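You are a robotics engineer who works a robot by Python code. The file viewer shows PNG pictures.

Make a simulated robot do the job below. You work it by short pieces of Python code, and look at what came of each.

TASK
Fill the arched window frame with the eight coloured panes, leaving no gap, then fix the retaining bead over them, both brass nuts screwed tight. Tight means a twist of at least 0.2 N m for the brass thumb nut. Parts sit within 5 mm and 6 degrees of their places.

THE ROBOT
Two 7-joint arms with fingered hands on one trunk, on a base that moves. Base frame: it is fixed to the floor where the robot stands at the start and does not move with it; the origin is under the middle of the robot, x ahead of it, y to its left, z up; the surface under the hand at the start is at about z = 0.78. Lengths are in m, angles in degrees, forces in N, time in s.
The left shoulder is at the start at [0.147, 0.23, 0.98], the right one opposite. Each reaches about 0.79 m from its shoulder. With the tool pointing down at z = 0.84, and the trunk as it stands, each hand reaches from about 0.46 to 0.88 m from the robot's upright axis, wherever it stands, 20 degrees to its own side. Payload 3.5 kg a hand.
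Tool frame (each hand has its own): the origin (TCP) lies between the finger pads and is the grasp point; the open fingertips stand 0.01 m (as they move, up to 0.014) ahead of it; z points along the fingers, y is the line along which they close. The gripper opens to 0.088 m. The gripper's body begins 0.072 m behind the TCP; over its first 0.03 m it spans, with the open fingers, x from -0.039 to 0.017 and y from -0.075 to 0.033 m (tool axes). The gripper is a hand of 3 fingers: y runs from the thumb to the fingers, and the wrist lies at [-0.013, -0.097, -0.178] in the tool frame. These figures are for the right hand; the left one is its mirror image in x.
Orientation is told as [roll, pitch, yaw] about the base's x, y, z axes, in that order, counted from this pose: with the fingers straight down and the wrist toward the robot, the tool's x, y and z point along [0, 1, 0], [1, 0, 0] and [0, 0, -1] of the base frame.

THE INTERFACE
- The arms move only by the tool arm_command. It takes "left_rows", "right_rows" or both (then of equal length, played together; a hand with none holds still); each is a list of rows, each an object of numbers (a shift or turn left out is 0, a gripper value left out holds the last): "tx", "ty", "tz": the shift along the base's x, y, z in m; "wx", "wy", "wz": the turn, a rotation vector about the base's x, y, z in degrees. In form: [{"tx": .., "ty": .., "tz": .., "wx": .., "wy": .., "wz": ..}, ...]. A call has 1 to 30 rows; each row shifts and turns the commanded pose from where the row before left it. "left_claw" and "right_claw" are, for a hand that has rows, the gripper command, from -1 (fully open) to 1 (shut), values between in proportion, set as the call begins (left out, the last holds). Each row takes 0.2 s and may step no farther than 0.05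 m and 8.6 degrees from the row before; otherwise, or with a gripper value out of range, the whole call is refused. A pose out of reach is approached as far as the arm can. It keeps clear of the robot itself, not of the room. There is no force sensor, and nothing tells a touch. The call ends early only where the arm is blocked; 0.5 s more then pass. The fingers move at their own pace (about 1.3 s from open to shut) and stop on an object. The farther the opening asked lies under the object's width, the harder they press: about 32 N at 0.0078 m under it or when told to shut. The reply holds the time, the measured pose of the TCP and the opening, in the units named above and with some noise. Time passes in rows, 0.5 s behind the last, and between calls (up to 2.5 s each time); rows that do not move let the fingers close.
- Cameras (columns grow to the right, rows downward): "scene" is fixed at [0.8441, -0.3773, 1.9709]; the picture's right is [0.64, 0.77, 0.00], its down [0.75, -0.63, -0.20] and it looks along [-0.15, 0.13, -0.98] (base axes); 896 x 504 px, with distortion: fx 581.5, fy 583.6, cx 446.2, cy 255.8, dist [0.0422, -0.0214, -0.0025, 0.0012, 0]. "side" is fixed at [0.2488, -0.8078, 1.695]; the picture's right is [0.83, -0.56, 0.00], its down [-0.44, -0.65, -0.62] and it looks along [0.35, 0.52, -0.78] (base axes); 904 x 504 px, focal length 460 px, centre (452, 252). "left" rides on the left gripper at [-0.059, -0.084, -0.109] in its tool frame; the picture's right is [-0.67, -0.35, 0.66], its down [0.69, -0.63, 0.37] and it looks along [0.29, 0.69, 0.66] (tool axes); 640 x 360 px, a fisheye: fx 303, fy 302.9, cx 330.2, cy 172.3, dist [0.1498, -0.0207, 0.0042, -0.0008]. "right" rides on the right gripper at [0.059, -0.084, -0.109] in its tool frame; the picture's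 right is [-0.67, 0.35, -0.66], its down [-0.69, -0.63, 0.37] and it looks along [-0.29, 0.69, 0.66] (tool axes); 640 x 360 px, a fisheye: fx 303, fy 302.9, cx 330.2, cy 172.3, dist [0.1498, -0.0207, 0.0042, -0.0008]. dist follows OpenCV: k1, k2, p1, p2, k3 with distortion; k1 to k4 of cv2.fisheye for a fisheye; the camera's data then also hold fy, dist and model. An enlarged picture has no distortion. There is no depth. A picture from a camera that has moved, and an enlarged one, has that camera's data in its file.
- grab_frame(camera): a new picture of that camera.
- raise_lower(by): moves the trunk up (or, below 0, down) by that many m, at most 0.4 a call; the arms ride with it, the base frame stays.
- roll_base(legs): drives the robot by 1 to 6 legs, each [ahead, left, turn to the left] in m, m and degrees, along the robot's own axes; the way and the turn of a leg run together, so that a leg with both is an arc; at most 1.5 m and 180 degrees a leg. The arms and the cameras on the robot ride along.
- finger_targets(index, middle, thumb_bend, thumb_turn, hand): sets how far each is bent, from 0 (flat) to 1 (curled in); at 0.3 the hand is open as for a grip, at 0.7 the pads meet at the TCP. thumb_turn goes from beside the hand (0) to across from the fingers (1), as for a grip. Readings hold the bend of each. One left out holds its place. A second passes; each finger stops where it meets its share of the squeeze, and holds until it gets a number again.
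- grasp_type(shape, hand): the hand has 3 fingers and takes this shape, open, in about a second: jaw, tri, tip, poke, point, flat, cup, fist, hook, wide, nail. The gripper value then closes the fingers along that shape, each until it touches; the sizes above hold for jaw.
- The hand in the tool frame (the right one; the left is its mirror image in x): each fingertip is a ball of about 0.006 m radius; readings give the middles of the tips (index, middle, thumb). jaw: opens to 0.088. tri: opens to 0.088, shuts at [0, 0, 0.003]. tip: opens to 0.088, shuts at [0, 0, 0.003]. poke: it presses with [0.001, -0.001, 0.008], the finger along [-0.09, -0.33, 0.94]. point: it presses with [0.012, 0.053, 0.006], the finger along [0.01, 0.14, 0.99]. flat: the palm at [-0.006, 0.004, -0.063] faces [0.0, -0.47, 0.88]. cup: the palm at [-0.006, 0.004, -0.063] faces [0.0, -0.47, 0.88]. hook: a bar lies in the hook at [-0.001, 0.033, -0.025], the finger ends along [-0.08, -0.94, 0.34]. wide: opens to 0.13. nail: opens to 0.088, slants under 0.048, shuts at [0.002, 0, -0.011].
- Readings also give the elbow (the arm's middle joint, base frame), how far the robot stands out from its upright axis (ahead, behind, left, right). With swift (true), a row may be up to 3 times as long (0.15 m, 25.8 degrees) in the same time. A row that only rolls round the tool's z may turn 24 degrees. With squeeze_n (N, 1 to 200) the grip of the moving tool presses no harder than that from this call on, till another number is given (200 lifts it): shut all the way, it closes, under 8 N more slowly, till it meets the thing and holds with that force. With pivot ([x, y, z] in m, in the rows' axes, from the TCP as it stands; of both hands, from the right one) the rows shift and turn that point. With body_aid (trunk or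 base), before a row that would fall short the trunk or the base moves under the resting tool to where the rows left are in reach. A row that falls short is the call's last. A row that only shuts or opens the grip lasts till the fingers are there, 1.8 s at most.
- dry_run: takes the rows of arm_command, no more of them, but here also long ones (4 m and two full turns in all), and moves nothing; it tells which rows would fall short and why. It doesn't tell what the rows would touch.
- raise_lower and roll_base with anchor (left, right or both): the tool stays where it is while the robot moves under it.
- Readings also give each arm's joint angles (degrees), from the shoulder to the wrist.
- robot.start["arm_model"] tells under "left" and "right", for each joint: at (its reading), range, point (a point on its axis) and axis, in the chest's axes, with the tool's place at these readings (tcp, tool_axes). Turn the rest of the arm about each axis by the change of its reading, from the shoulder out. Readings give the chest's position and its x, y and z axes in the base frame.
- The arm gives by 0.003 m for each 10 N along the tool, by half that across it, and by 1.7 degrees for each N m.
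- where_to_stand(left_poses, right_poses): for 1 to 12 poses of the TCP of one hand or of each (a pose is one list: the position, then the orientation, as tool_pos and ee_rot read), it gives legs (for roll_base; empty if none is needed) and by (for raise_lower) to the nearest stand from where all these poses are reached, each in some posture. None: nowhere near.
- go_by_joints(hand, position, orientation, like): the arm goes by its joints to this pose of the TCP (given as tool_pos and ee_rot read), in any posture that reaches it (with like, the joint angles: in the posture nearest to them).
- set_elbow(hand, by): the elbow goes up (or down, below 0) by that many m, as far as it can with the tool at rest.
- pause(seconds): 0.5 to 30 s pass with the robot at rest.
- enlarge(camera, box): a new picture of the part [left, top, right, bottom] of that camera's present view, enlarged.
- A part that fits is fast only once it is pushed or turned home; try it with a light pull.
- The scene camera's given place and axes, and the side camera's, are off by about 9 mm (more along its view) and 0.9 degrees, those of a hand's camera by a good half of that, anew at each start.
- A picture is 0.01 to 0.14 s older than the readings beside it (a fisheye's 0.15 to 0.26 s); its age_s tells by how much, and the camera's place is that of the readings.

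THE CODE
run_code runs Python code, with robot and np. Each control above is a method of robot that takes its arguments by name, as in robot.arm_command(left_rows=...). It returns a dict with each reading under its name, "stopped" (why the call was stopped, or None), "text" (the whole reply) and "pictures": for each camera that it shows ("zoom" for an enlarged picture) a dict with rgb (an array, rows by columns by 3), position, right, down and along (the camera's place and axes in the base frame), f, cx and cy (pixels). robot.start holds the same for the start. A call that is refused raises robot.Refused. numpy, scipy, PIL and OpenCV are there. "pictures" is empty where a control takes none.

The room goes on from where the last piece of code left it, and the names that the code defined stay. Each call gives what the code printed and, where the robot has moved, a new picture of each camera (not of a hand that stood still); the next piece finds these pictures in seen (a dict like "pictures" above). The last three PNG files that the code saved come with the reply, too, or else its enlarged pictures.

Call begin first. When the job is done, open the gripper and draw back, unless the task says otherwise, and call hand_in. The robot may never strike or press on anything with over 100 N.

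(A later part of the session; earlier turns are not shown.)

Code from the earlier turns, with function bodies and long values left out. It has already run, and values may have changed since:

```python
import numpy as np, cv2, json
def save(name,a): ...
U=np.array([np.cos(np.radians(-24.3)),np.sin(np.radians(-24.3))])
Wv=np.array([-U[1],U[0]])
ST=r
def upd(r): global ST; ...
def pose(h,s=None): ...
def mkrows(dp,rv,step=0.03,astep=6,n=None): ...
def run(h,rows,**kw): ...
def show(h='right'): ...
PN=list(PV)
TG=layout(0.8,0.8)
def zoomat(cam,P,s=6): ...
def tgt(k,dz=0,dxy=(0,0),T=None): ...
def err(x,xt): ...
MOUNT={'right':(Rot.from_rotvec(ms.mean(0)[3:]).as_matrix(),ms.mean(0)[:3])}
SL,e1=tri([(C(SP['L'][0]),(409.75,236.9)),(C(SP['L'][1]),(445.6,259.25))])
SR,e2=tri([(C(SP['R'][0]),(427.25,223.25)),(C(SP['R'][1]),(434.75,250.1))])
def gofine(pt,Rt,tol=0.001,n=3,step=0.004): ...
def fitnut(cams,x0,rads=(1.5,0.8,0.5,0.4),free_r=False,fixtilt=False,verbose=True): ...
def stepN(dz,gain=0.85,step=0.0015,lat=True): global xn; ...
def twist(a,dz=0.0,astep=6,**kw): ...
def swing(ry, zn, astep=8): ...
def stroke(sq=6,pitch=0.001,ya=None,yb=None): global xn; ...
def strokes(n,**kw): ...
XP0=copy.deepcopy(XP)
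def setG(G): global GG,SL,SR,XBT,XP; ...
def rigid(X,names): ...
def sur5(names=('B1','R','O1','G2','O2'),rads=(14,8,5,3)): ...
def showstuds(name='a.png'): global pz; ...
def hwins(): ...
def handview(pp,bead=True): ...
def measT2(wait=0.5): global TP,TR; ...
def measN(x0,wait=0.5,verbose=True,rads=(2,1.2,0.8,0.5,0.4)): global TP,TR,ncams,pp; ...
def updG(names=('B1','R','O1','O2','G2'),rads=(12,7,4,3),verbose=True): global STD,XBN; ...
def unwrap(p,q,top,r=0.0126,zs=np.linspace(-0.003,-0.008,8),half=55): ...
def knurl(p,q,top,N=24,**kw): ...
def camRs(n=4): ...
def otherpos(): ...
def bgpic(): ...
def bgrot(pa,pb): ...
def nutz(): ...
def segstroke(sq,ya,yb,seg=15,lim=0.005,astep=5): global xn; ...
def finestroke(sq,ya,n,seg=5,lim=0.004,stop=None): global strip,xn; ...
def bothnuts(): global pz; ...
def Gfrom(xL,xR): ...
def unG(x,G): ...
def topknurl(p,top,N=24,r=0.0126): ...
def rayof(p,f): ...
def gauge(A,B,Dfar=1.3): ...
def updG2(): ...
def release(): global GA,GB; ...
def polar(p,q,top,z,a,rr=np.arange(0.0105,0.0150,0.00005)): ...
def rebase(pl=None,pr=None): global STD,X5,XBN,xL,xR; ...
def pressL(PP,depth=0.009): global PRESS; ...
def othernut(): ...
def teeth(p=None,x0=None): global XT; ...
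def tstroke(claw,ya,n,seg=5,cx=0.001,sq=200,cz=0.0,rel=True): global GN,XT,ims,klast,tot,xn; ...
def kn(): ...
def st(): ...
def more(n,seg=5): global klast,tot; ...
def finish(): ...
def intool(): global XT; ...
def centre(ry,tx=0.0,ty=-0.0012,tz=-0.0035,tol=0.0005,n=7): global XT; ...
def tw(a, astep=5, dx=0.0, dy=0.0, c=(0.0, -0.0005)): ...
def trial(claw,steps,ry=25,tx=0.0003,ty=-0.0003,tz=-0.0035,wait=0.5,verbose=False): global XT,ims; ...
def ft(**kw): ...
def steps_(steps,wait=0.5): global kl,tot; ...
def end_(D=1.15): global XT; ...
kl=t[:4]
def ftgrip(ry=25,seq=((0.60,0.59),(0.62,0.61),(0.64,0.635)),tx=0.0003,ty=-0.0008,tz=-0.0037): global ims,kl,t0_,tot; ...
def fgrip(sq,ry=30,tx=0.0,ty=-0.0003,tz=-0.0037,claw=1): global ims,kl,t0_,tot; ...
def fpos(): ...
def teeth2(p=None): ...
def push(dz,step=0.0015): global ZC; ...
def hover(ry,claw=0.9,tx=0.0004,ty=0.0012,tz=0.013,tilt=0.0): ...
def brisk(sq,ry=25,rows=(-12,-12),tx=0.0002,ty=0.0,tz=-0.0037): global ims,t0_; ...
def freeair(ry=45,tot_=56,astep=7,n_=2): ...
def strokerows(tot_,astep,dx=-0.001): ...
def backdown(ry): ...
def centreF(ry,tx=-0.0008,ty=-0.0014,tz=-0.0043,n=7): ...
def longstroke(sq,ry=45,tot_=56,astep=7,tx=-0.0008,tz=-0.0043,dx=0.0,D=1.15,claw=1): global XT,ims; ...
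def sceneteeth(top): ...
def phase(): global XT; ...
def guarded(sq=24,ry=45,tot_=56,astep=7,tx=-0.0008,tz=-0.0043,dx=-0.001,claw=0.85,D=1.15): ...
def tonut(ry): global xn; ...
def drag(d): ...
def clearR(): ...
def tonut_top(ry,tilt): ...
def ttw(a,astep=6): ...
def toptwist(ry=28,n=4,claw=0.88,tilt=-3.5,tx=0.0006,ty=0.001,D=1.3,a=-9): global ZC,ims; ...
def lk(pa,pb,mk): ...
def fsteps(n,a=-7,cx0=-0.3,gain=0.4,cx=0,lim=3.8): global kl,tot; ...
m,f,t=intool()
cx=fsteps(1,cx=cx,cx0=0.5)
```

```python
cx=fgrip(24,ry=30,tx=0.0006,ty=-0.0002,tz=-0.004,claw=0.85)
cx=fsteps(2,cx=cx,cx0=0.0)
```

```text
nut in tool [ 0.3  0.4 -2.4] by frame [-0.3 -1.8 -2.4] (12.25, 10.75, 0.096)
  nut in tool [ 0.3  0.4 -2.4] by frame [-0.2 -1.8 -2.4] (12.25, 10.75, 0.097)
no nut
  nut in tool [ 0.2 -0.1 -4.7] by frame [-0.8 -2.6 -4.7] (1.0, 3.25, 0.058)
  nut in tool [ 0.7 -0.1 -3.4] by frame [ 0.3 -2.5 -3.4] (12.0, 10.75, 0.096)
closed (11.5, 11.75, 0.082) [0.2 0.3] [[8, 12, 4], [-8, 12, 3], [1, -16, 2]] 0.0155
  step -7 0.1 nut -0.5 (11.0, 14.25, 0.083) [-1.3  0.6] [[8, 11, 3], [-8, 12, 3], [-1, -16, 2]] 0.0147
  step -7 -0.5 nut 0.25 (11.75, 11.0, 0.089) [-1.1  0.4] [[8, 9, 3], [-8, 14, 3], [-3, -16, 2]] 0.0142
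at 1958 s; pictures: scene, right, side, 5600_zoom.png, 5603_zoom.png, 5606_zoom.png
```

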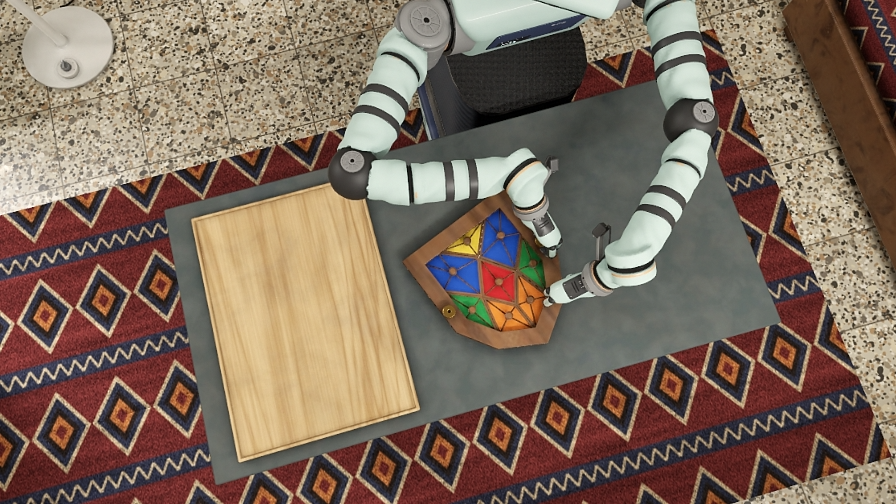

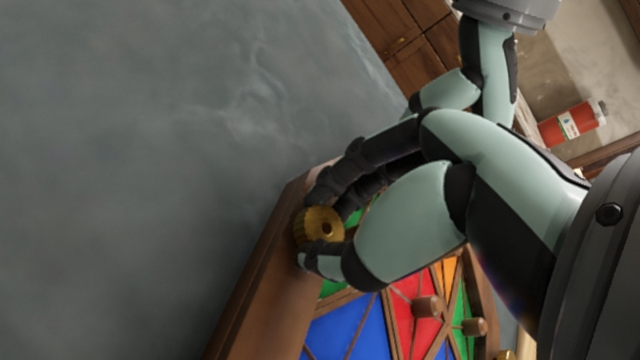

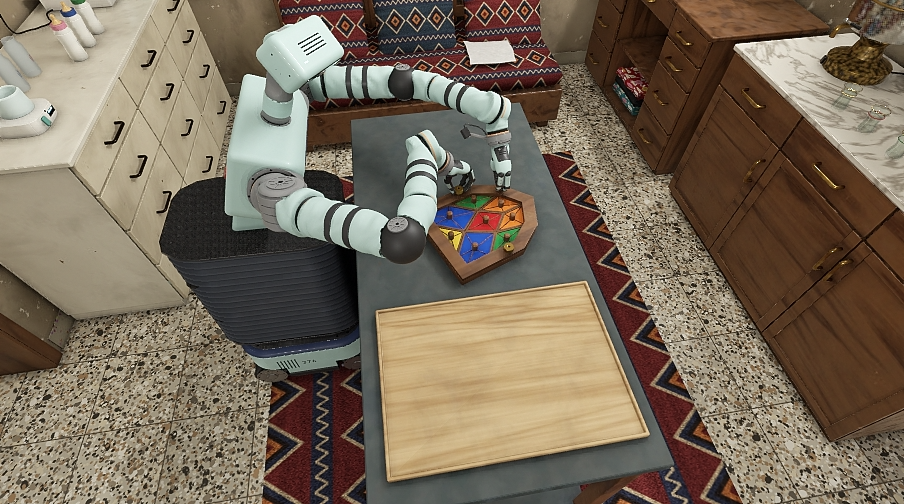

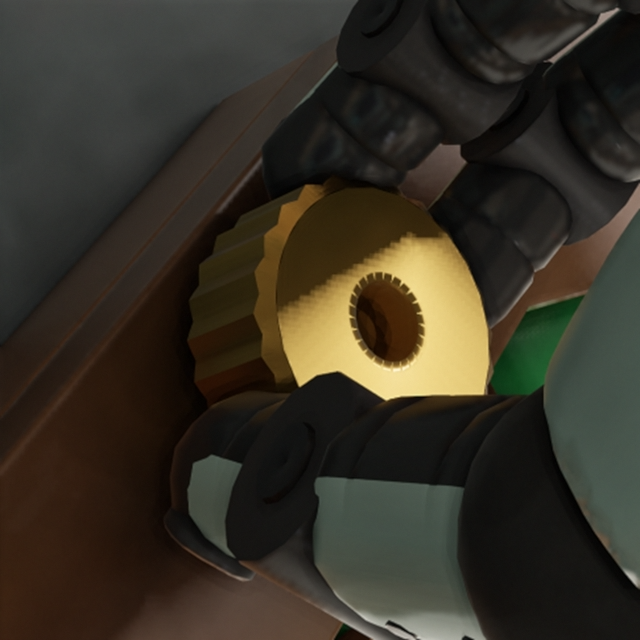

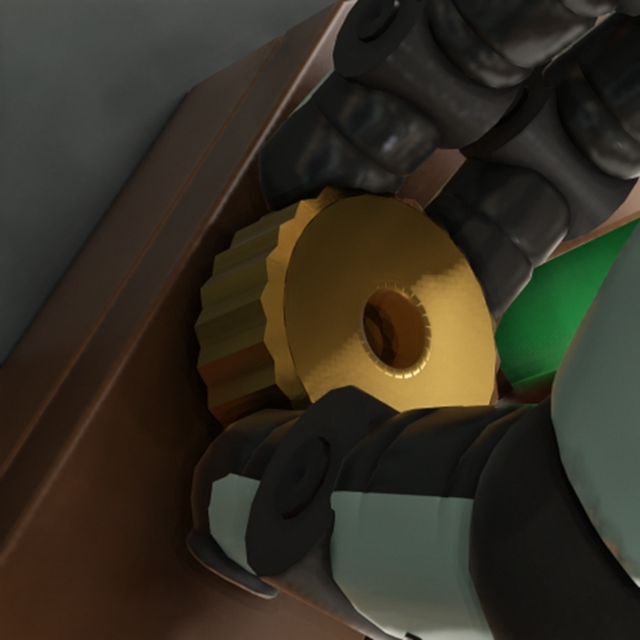

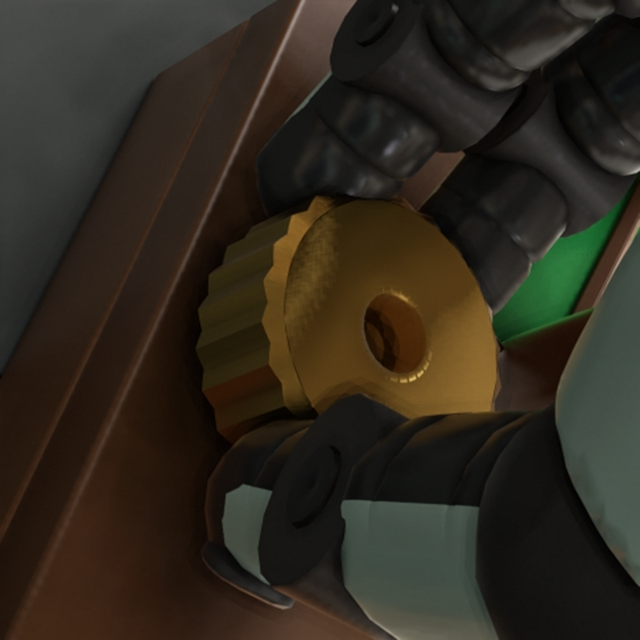

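```python
cx=fsteps(1,cx=cx,cx0=-0.3)
th=ST['right_fingertips'][2][0]
if th<-0.002 and ST['right_gripper_width']>0.0125 and abs(cx)<3:
    cx=fsteps(1,cx=cx,cx0=-0.3)
g=end_(1.3);print(phase())
```

```text
step -7 -0.3 nut 0.5 (12.0, 11.0, 0.085) [-1.4  1.1] [[8, 12, 3], [-10, 12, 4], [-3, -16, 2]] 0.0142
  step -7 -0.4 nut 0.0 (11.5, 10.5, 0.093) [2.5 0.1] [[6, 13, 4], [-8, 11, 2], [-2, -17, 2]] 0.0153
gauge (array([ 0.004,  0.078, -0.075]), array([1.14, 0.86, 0.12]), 56, 108, 0.005) torque 0.04 teeth before/after (12.0, 10.75) (11.5, 10.75) other nut [ 0.1 -0.2]
(np.float64(9.13), np.float64(8.13), 0.094)
at 1963 s; pictures: scene, right, side, a.png
```

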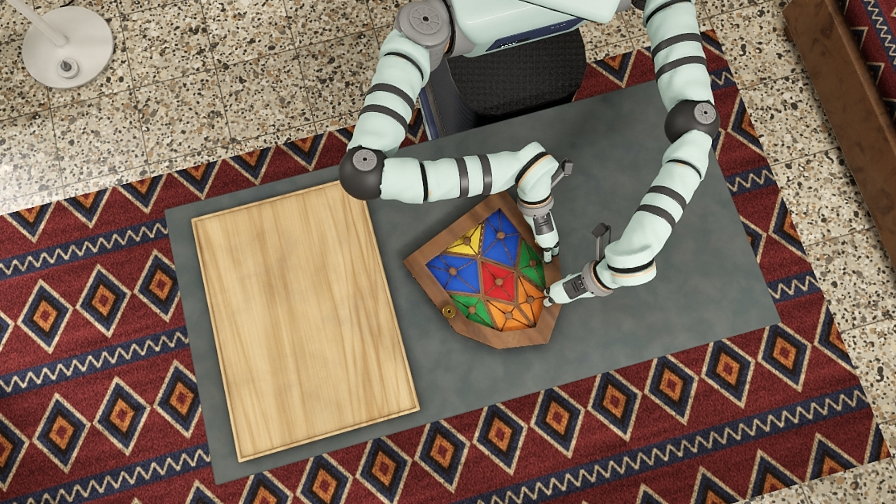

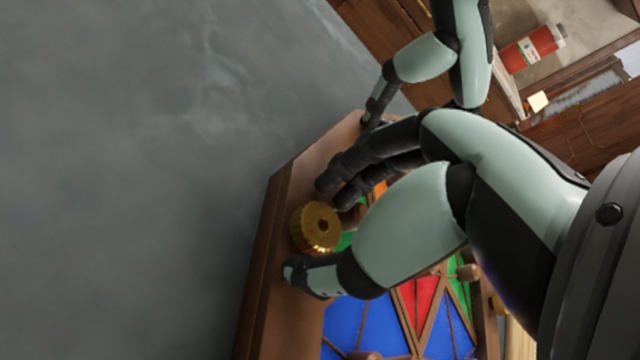

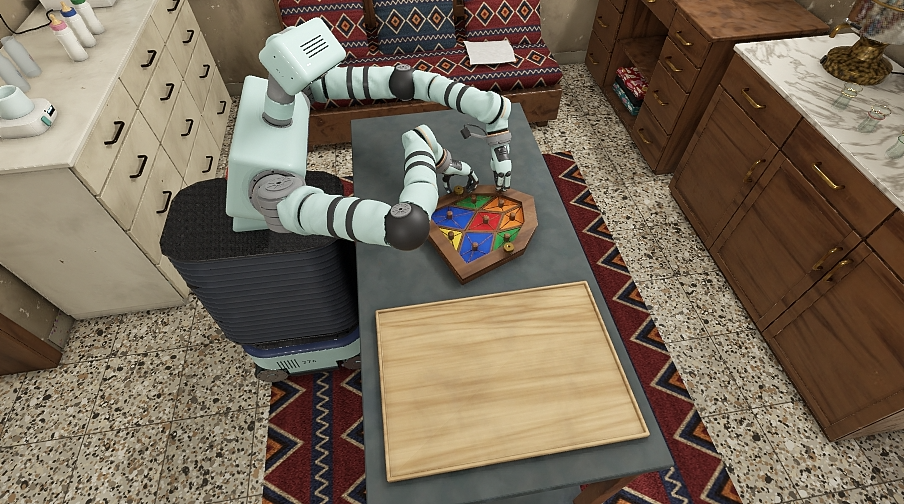

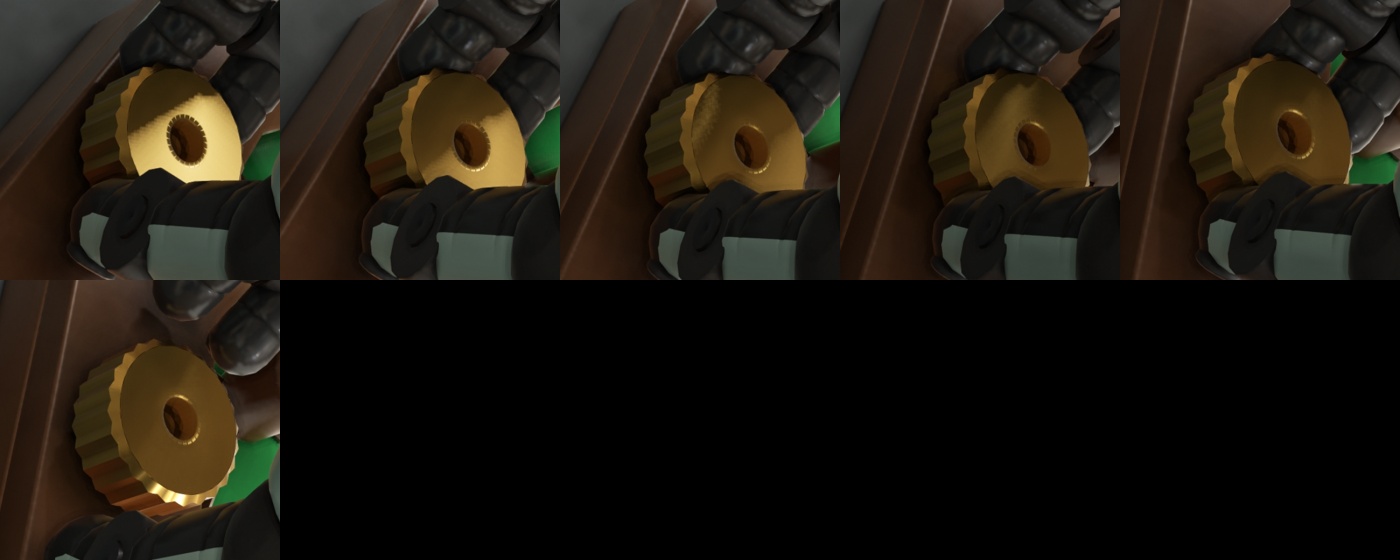

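```python
cx=fgrip(22,ry=30,tx=0.0003,ty=-0.0002,tz=-0.004,claw=0.85)
for i in range(3):
    cx=fsteps(1,cx=cx,cx0=-0.3)
    if abs(cx)>3 or ST['right_gripper_width']<0.0125 or ST['right_fingertips'][2][0]>0.002: break
m=kl[3];cam=MOUNT['right'][1]*1000;m2=cam+(m-cam)*(-3.5-cam[2])/(m[2]-cam[2])
g=end_(1.3);print(phase())
F=g[1][:2]/0.15
print('about nut', -g[0][2]/1.7-(m2[0]*F[1]-m2[1]*F[0])/1000)
```

```text
nut in tool [ 0.2  1.6 -3.6] by frame [-0.3 -0.6 -3.6] (12.0, 11.0, 0.096)
  nut in tool [ 0.3 -0.5 -2.6] by frame [-0.2 -2.7 -2.6] (12.0, 10.75, 0.097)
  nut in tool [ 0.7 -0.1 -4.2] by frame [ 0.2 -2.4 -4.2] (12.0, 10.75, 0.096)
  nut in tool [-0.6  0.2 -3. ] by frame [-1.2 -2.  -3. ] (12.0, 10.75, 0.096)
  nut in tool [ 0.6 -1.4 -4.4] by frame [ 0.2 -3.5 -4.4] (12.0, 10.75, 0.096)
  nut in tool [-0.3  0.3 -4.9] by frame [-0.8 -1.8 -4.9] (12.0, 10.75, 0.095)
  nut in tool [ 0.1 -0.7 -4.4] by frame [-0.3 -2.9 -4.4] (12.0, 10.75, 0.096)
closed (13.75, 4.5, 0.051) [-1.1  1.8] [[7, 10, 4], [-8, 13, 4], [1, -16, 2]] 0.0145
  step -7 -0.3 nut -3.0 (10.75, 5.25, 0.083) [-2.2  1. ] [[7, 10, 4], [-10, 13, 3], [-1, -16, 2]] 0.0134
  step -7 -0.8 nut -2.25 (11.5, 10.75, 0.086) [-2.3  1.1] [[8, 10, 3], [-9, 14, 4], [-2, -17, 2]] 0.0134
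  step -7 -0.8 nut -1.75 (12.0, 11.25, 0.088) [-1.   1.3] [[7, 11, 3], [-10, 13, 3], [-3, -16, 1]] 0.0136
gauge (array([-0.09 , -0.015, -0.317]), array([-2.44, -0.17, -0.66]), 42, 79, 0.007) torque 0.19 teeth before/after (12.0, 10.75) (11.75, 10.5) other nut [ 0.1 -0.3]
(np.float64(9.13), np.float64(7.88), 0.096)
about nut 0.16346469596947105
at 1981 s; pictures: scene, right, side, a.png
```

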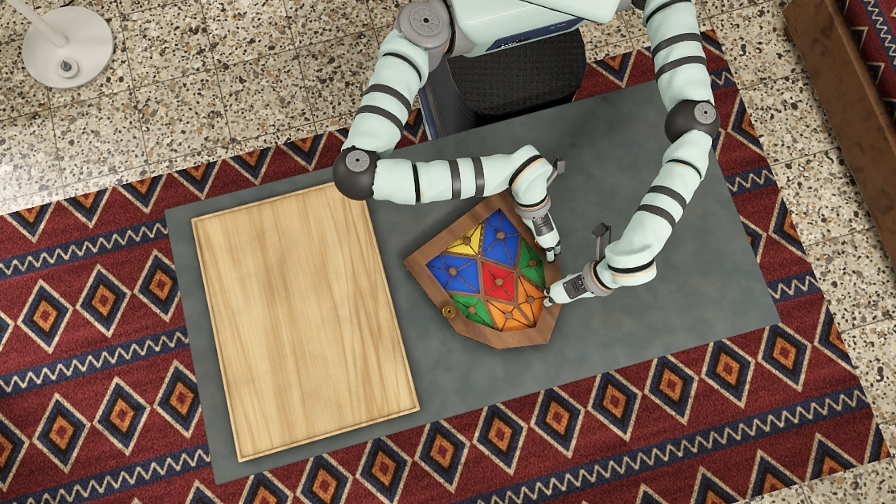

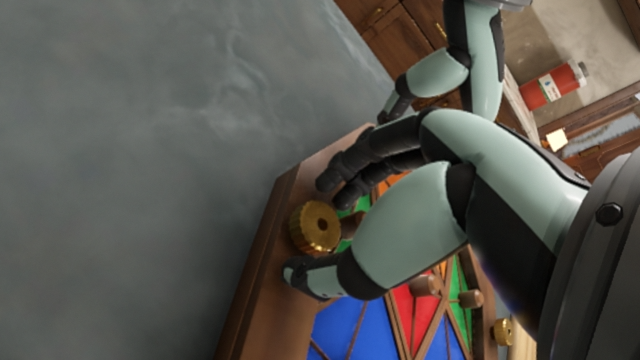

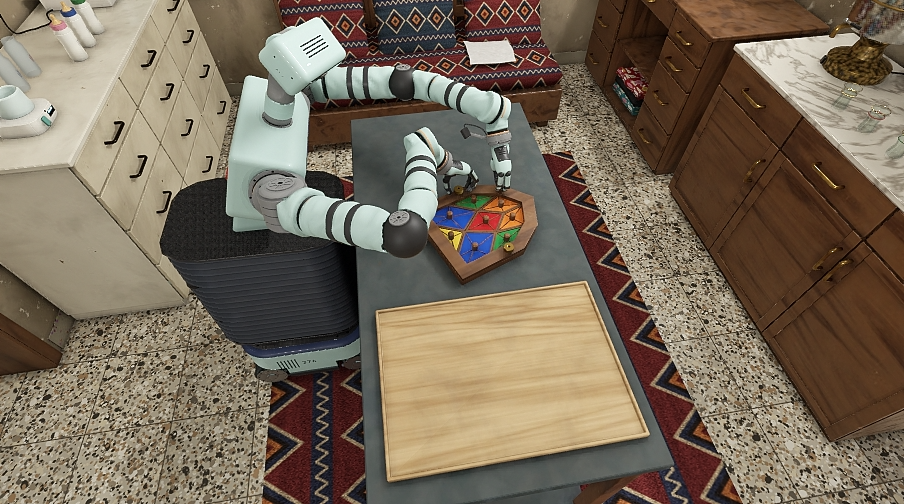

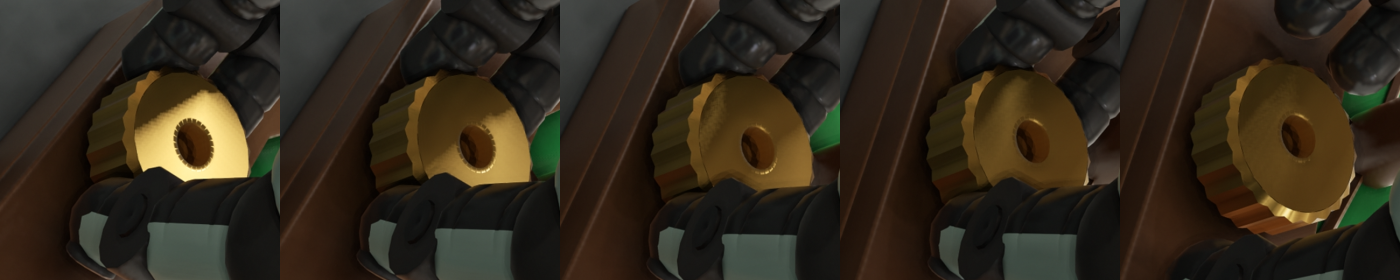

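```python
def stroke(sq,n,tx=0.0003,ty=0.0004,cx0=0.5,ry=30,tz=-0.004):
    cx=fgrip(sq,ry=ry,tx=tx,ty=ty,tz=tz,claw=0.85)
    prev=None
    for i in range(n):
        cx=fsteps(1,cx=cx,cx0=cx0)
        th=ST['right_fingertips'][2][0]
        if abs(cx)>3 or ST['right_gripper_width']<0.0125 or th>0.002 or (i>=2 and th>-0.0012): break
        if prev is not None and th>prev+0.0011: break
        prev=th
    m=kl[3];cam=MOUNT['right'][1]*1000;m2=cam+(m-cam)*(-3.5-cam[2])/(m[2]-cam[2])
    g=end_(1.3);print(phase())
    F=g[1][:2]/0.15
    print('about nut %.2f'%(-g[0][2]/1.7-(m2[0]*F[1]-m2[1]*F[0])/1000))
stroke(20,5)
```

```text
nut in tool [ 0.5  1.5 -3.8] by frame [-0.1 -0.8 -3.8] (11.75, 11.0, 0.095)
  nut in tool [ 0.7  0.4 -4.3] by frame [ 0.2 -1.8 -4.3] (12.0, 10.75, 0.095)
  nut in tool [ 0.2  0.2 -3.6] by frame [-0.3 -2.1 -3.6] (12.0, 10.75, 0.096)
closed (11.75, 12.25, 0.085) [0.1 0.5] [[6, 12, 3], [-6, 13, 4], [1, -16, 2]] 0.015
  step -7 -0.2 nut 0.0 (11.75, 11.5, 0.088) [-0.3  0.6] [[6, 12, 3], [-5, 14, 3], [0, -16, 2]] 0.015
  step -7 -0.3 nut -0.5 (11.25, 6.0, 0.087) [-1.1  0.8] [[7, 11, 2], [-5, 13, 4], [-2, -16, 2]] 0.0149
  step -7 -0.6 nut 0.5 (12.25, 11.0, 0.082) [-0.8  1. ] [[8, 11, 2], [-4, 14, 4], [0, -16, 2]] 0.0149
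gauge (array([ 0.042,  0.046, -0.233]), array([-1.35, -0.54, -0.57]), 31, 53, 0.009) torque 0.14 teeth before/after (12.0, 10.75) (11.5, 10.5) other nut [ 0.2 -0.3]
(np.float64(9.13), np.float64(8.13), 0.095)
about nut 0.13
at 1995 s; pictures: scene, side, a.png
```

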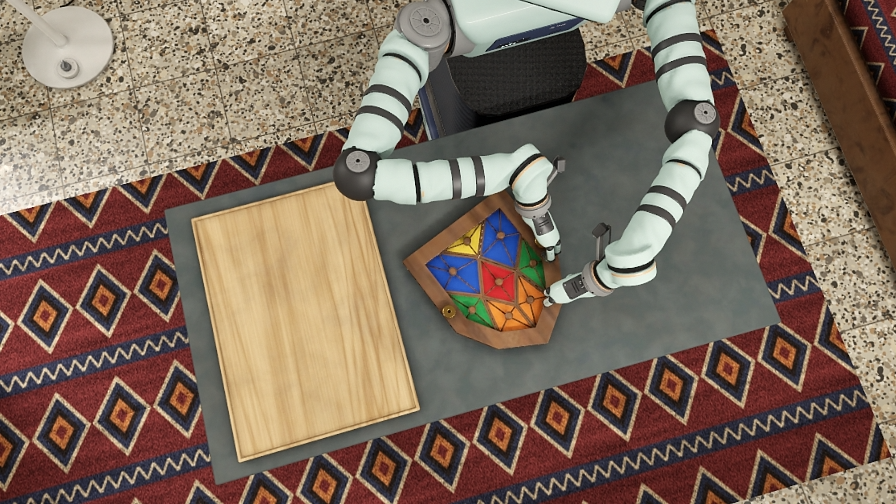

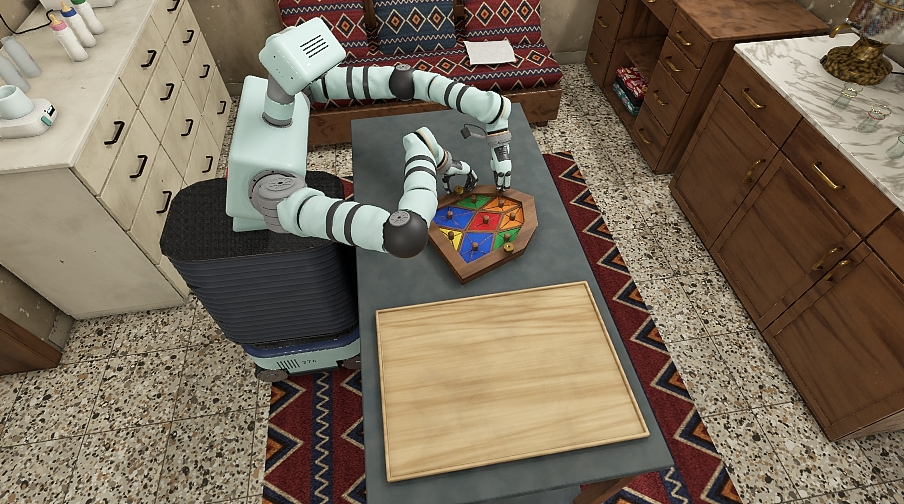

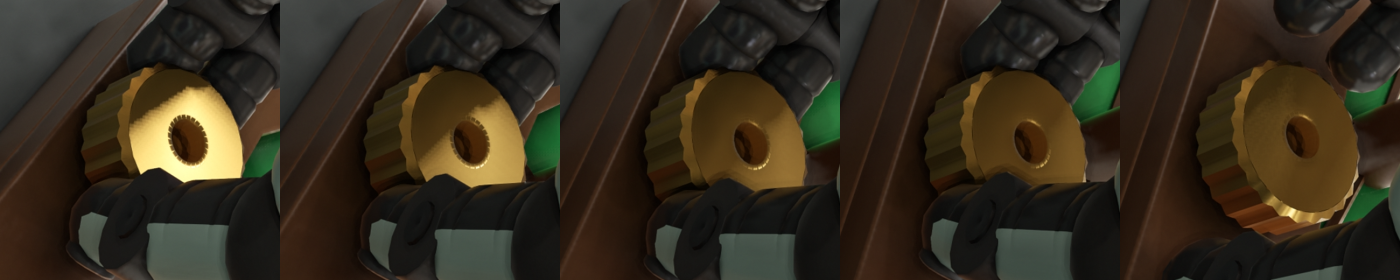

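```python
for sq,ry,tx,ty in ((20,26,0.0003,0.0008),(24,22,0.0003,0.0008),(20,28,0.0,0.0008)):
    print('---',sq,ry)
    stroke(sq,5,tx=tx,ty=ty,ry=ry,cx0=0.3)
    o=othernut()
    if o is None or np.abs(o).max()>0.9: print('frame moved',o);break
```

```text
--- 20 26
  nut in tool [ 0.6  1.  -3.7] by frame [ 0.1 -1.2 -3.7] (12.0, 10.75, 0.097)
closed (10.75, 10.5, 0.084) [-0.4  1.8] [[7, 13, 3], [-7, 14, 3], [1, -14, 2]] 0.019
  step -7 -0.3 nut 0.25 (11.0, 5.5, 0.082) [-1.5  1.7] [[7, 13, 3], [-8, 15, 5], [-2, -15, 2]] 0.0156
  step -7 -0.7 nut 1.0 (11.75, 11.75, 0.089) [-0.4  1.6] [[8, 13, 3], [-8, 15, 5], [-2, -15, 2]] 0.0156
  step -7 -0.3 nut 1.0 (11.75, 10.5, 0.091) [-0.3  1.7] [[8, 13, 3], [-9, 15, 3], [-3, -15, 2]] 0.0148
  step -7 -0.2 nut 0.25 (11.0, 10.25, 0.094) [3.2 1.2] [[7, 14, 3], [-7, 12, 3], [-1, -15, 2]] 0.0157
gauge (array([ 0.038,  0.025, -0.225]), array([ 1.12,  0.36, -0.75]), 42, 111, 0.005) torque 0.13 teeth before/after (12.0, 10.75) (11.5, 11.0) other nut [ 0.2 -0.3]
(np.float64(9.13), np.float64(8.38), 0.095)
about nut 0.13
--- 24 22
  nut in tool [ 0.1  1.8 -3.9] by frame [-0.1 -0.9 -3.9] (11.25, 10.5, 0.096)
  nut in tool [ 0.2  0.7 -3.5] by frame [ 0.  -1.9 -3.5] (11.5, 10.5, 0.097)
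closed (11.0, 14.75, 0.078) [-1.  2.] [[8, 13, 3], [-9, 13, 3], [0, -16, 2]] 0.0162
  step -7 -0.5 nut 0.5 (11.5, 12.25, 0.087) [-0.5  2.4] [[8, 13, 3], [-9, 13, 3], [-2, -15, 2]] 0.0158
  step -7 -0.3 nut 1.0 (12.0, 11.25, 0.088) [-1.2  1.7] [[7, 13, 3], [-9, 13, 3], [-3, -15, 1]] 0.0158
  step -7 -0.6 nut 0.0 (11.0, 11.0, 0.095) [2. 1.] [[8, 13, 3], [-7, 12, 2], [-1, -16, 2]] 0.015
gauge (array([ 0.035,  0.018, -0.157]), array([ 1.29,  1.19, -1.28]), 56, 107, 0.005) torque 0.09 teeth before/after (11.5, 10.5) (11.5, 10.75) other nut [ 0.2 -0.4]
(np.float64(9.13), np.float64(8.38), 0.095)
about nut 0.08
--- 20 28
  nut in tool [ 0.5  0.9 -3.4] by frame [-0.  -1.3 -3.4] (11.75, 11.0, 0.096)
  nut in tool [-0.2  0.3 -4.2] by frame [-0.6 -2.1 -4.2] (11.5, 10.75, 0.096)
closed (4.0, 8.25, 0.025) [-1.5  1.8] [[7, 12, 2], [-7, 14, 3], [0, -17, 2]] 0.0152
  step -7 -0.7 nut -8.0 (11.0, 4.5, 0.083) [-2.   1.4] [[7, 11, 3], [-7, 14, 4], [-1, -15, 3]] 0.0148
  step -7 -0.9 nut -8.0 (11.0, 11.5, 0.087) [-1.3  2.1] [[8, 13, 3], [-10, 14, 3], [-2, -15, 2]] 0.0157
  step -7 -0.7 nut -7.5 (11.5, 11.0, 0.088) [-1.4  2.4] [[8, 13, 3], [-9, 15, 2], [-3, -14, 2]] 0.0148
  step -7 -0.7 nut -8.0 (11.0, 10.5, 0.09) [-1.1  1.4] [[8, 11, 2], [-8, 15, 3], [-2, -16, 3]] 0.0136
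gauge (array([-0.052,  0.08 , -0.488]), array([-2.56, -0.69, -0.73]), 65, 85, 0.008) torque 0.29 teeth before/after (11.5, 10.75) (11.5, 10.5) other nut [ 0.2 -0.4]
(np.float64(9.13), np.float64(8.38), 0.095)
about nut 0.26
at 2032 s; pictures: scene, right, side, a.png
```

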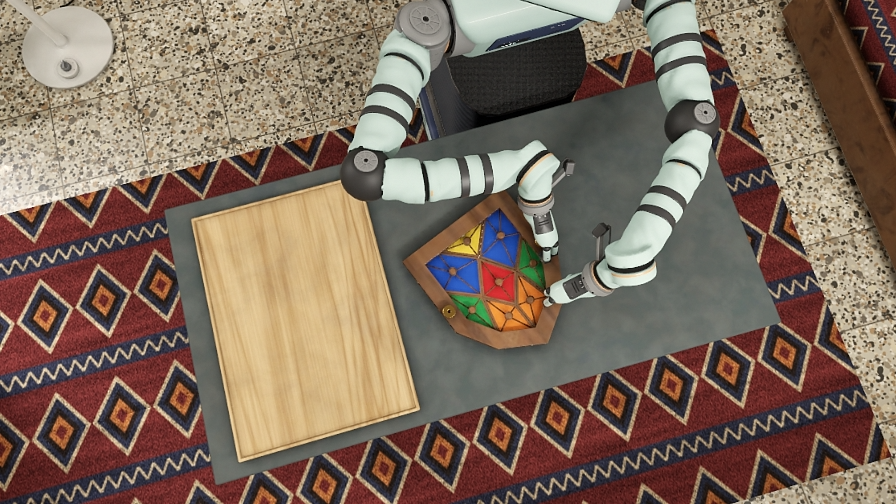

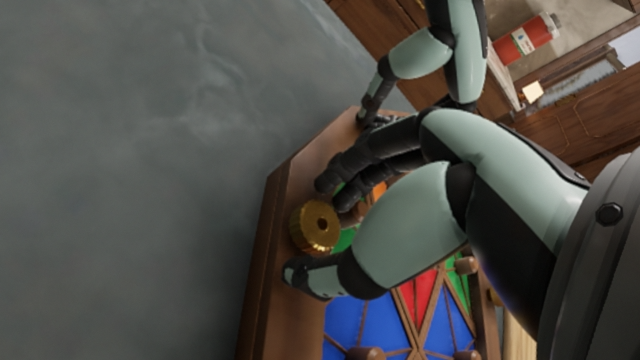

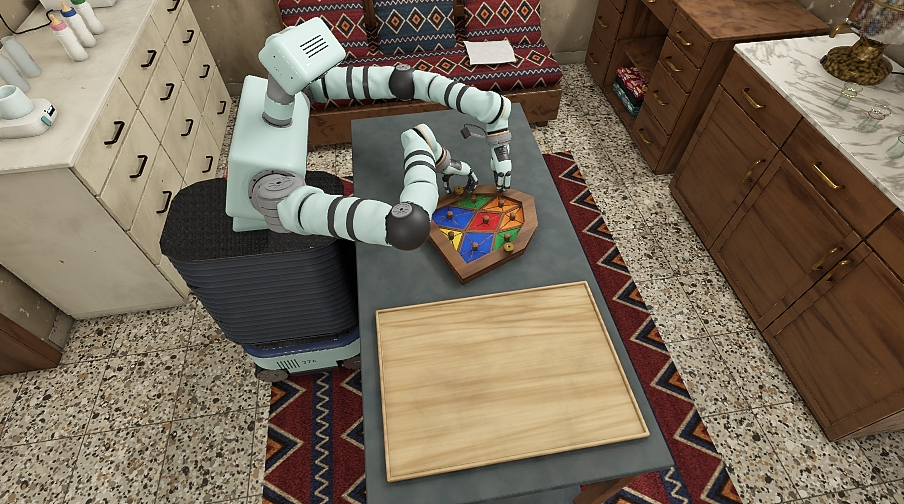

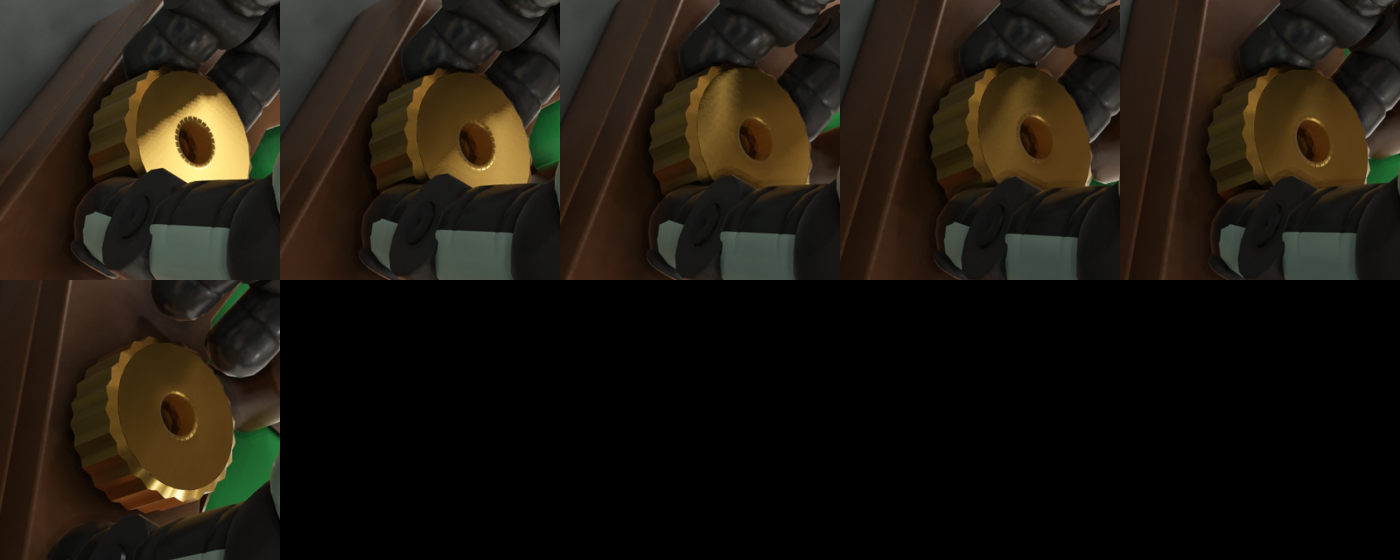

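```python
run('right',mkrows([0,0,0.05],[0,0,0],0.005));show('right')
run('left',mkrows([0,0,0.04],[0,0,0],0.003));show('left')
run('left',mkrows([0,0,0.05],[0,0,0],0.01));show('left')
print(ST['stopped'])
```

```text
right [0.757, -0.0648, 0.8713] [0.2, -0.2, -24.3] w 0.038 q [119.3, 64.2, -77.3, 121.2, 99.6, -100.3, 117.6] el [0.4905, -0.2653, 1.0532] base [0.2881, 0.2529, -24.2] t 2034.1
left [0.861, -0.1132, 0.8483] [0.3, -0.1, -104.1] w 0.0045 q [114.8, 22.1, -65.5, 45.7, 127.7, -78.4, -12.8] el [0.776, 0.2405, 0.9867] base [0.2881, 0.2529, -24.2] t 2037.3
left [0.8589, -0.116, 0.8986] [0.3, -0.1, -104.1] w 0.0045 q [119.8, 21.3, -63.1, 41.3, 131.0, -84.9, -10.6] el [0.7683, 0.2329, 1.0154] base [0.2881, 0.2529, -24.2] t 2039.2
None
at 2039 s; pictures: scene, right, left, side
```

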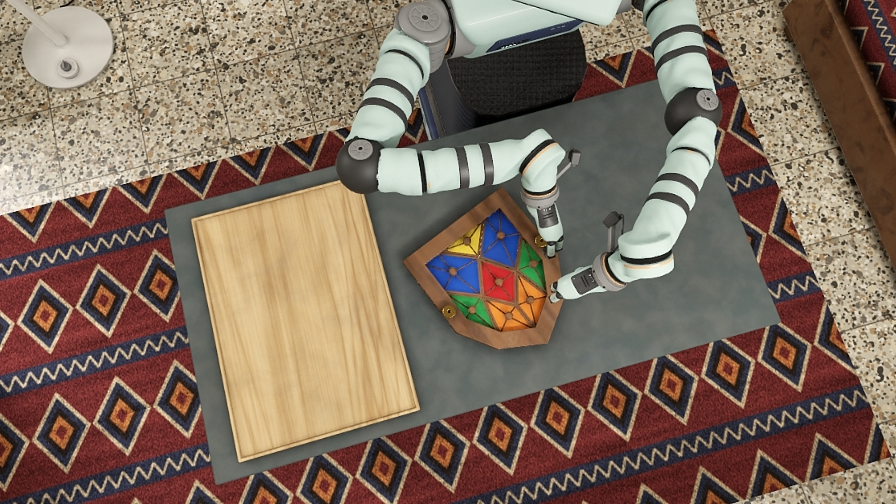

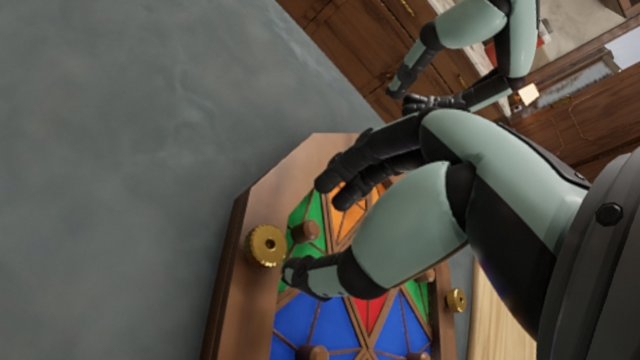

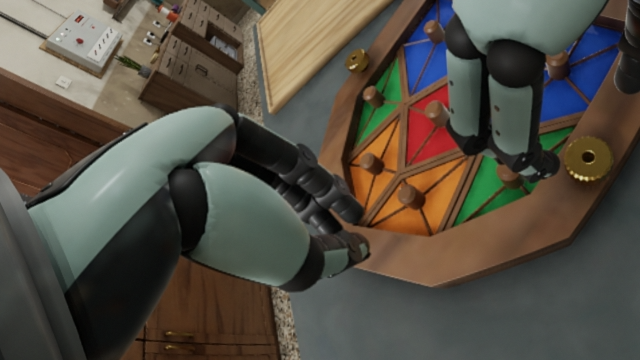

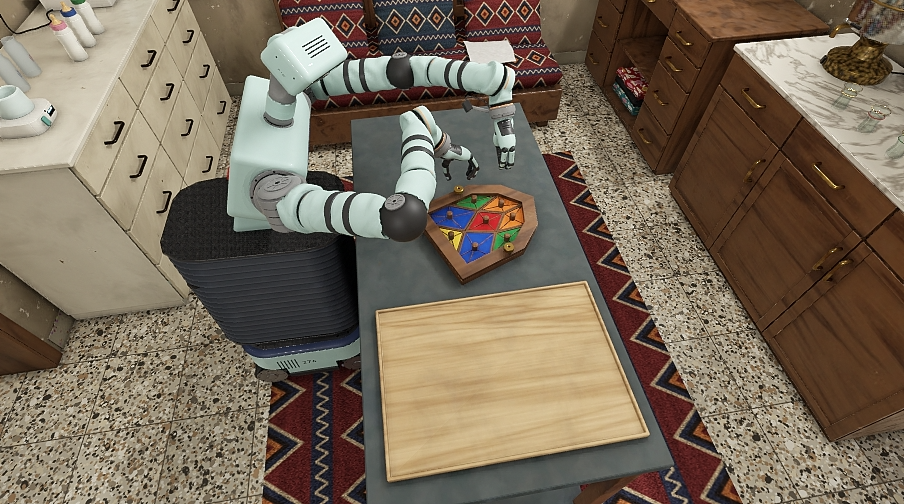

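```python
run('right',mkrows([0,0,0.06],[0,0,0],0.015));clearR();show('right');print(ST['stopped'])
print(U,Wv)
p,R=pose('left')
run('left',mkrows(np.r_[Wv[:2]*0.18,0.05],[0,0,0],0.02));show('left');print(ST['stopped'])
```

```text
right [0.6026, -0.5596, 0.9303] [0.0, 0.1, -14.1] w 0.038 q [103.4, 93.9, -69.9, 44.3, 140.6, -86.4, -9.9] el [0.3378, -0.3158, 1.0367] base [0.2881, 0.2529, -24.2] t 2046.5
None
[ 0.9114 -0.4115] [0.4115 0.9114]
left [0.9328, 0.0524, 0.9477] [0.3, -0.1, -104.1] w 0.0045 q [115.0, 49.7, -59.6, 62.1, 142.9, -96.6, -9.6] el [0.8185, 0.3758, 1.0295] base [0.2881, 0.2529, -24.2] t 2049.1
None
at 2049 s; pictures: scene, right, left, side
```

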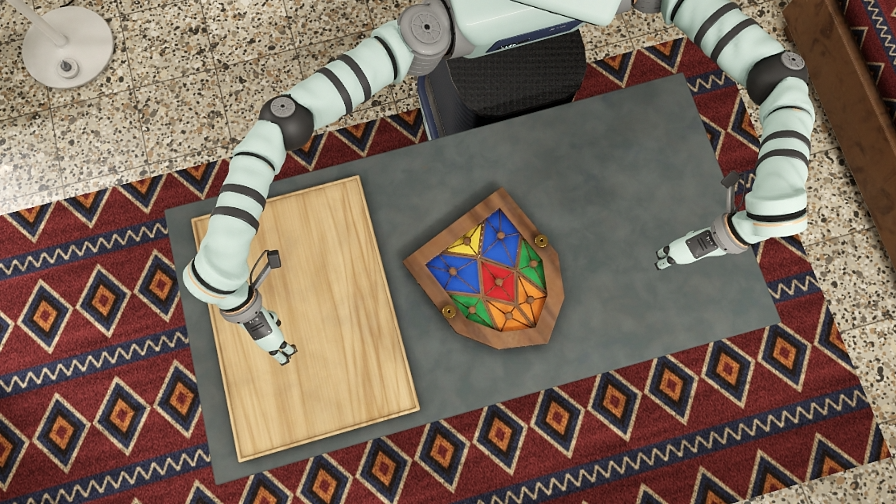

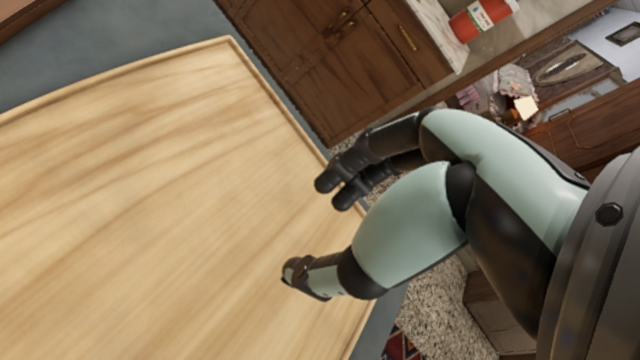

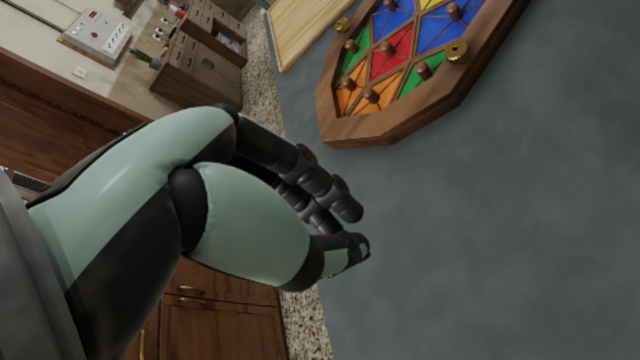

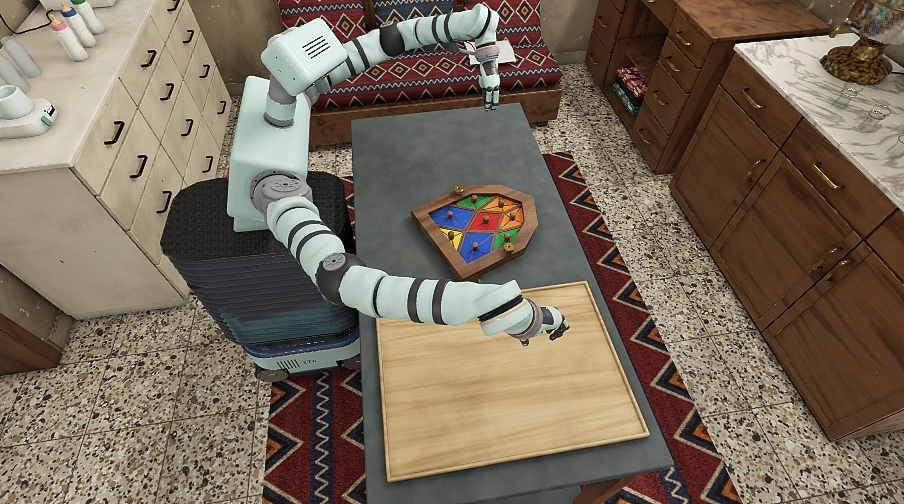

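```python
run('left',[dict(tx=0)]*3,left_claw=-1);run('right',[dict(tx=0)]*3,right_claw=-1);upd(robot.pause(seconds=1.5))
show('left');show('right')
rebase((542,241),(449,311))
print({d:err(XP0[d],tgt(d,0,(0,0),TG)).tolist() for d in PN})
a=robot.enlarge(camera='scene',box=[330,175,650,355])['pictures']['zoom']['rgb']
b=robot.enlarge(camera='side',box=[380,178,570,285])['pictures']['zoom']['rgb']
c=np.hstack([cv2.resize(zoomat('side',S)['rgb'],None,fx=0.8,fy=0.8) for S in (SL,SR)])
save('a.png',a);save('b.png',b);save('c.png',c)
```

```text
left [0.9328, 0.0524, 0.9478] [0.3, -0.1, -104.1] w 0.082 q [115.0, 49.7, -59.6, 62.1, 142.9, -96.6, -9.6] el [0.8185, 0.3758, 1.0295] base [0.2881, 0.2529, -24.2] t 2058.5
right [0.6026, -0.5598, 0.9303] [0.0, 0.1, -14.1] w 0.0866 q [103.4, 93.8, -69.8, 43.8, 140.7, -86.6, -10.0] el [0.3431, -0.3185, 1.037] base [0.2881, 0.2529, -24.2] t 2058.5
[757.05 -64.9  825.07] [(72, 72), (46, 57), (68, 72), (21, 55)]
[ 747.77 -298.92  824.9 ] [(72, 72), (30, 39), (69, 72), (43, 70)]
[757.06 -64.88 825.08] [(72, 72), (44, 61), (72, 72), (23, 58)]
[ 747.77 -298.92  824.89] [(72, 72), (30, 41), (69, 72), (43, 70)]
G [-0.02  2.92  2.34] bead [-0.18 -0.25  0.88  0.32  0.03  0.18]
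{'Y': [0.2, 0.72, -0.05], 'B1': [0.65, 0.39, -0.19], 'R': [0.33, -0.29, 0.44], 'B2': [0.07, 0.76, 0.16], 'O1': [0.26, -0.24, 0.78], 'G1': [-1.6, 0.62, 0.28], 'G2': [0.15, 0.03, 0.15], 'O2': [-0.8, 0.18, 0.44]}
{'Y': [0.2, 0.72, 0.35, -0.01, 0.0, -0.05], 'B1': [0.65, 0.39, 0.29, 0.01, 0.29, -0.19], 'R': [0.33, -0.29, 0.1, 1.64, 0.78, 0.44], 'B2': [0.07, 0.76, 0.3, 0.18, 0.35, 0.16], 'O1': [0.26, -0.24, 0.28, -0.3, 0.2, 0.78], 'G1': [-1.6, 0.62, 0.28, -0.19, 0.06, 0.28], 'G2': [0.15, 0.03, 0.15, -0.09, 0.05, 0.15], 'O2': [-0.8, 0.18, 0.2, -0.1, 0.23, 0.44]}
at 2076 s; pictures: scene, right, left, side, a.png, b.png, c.png
```

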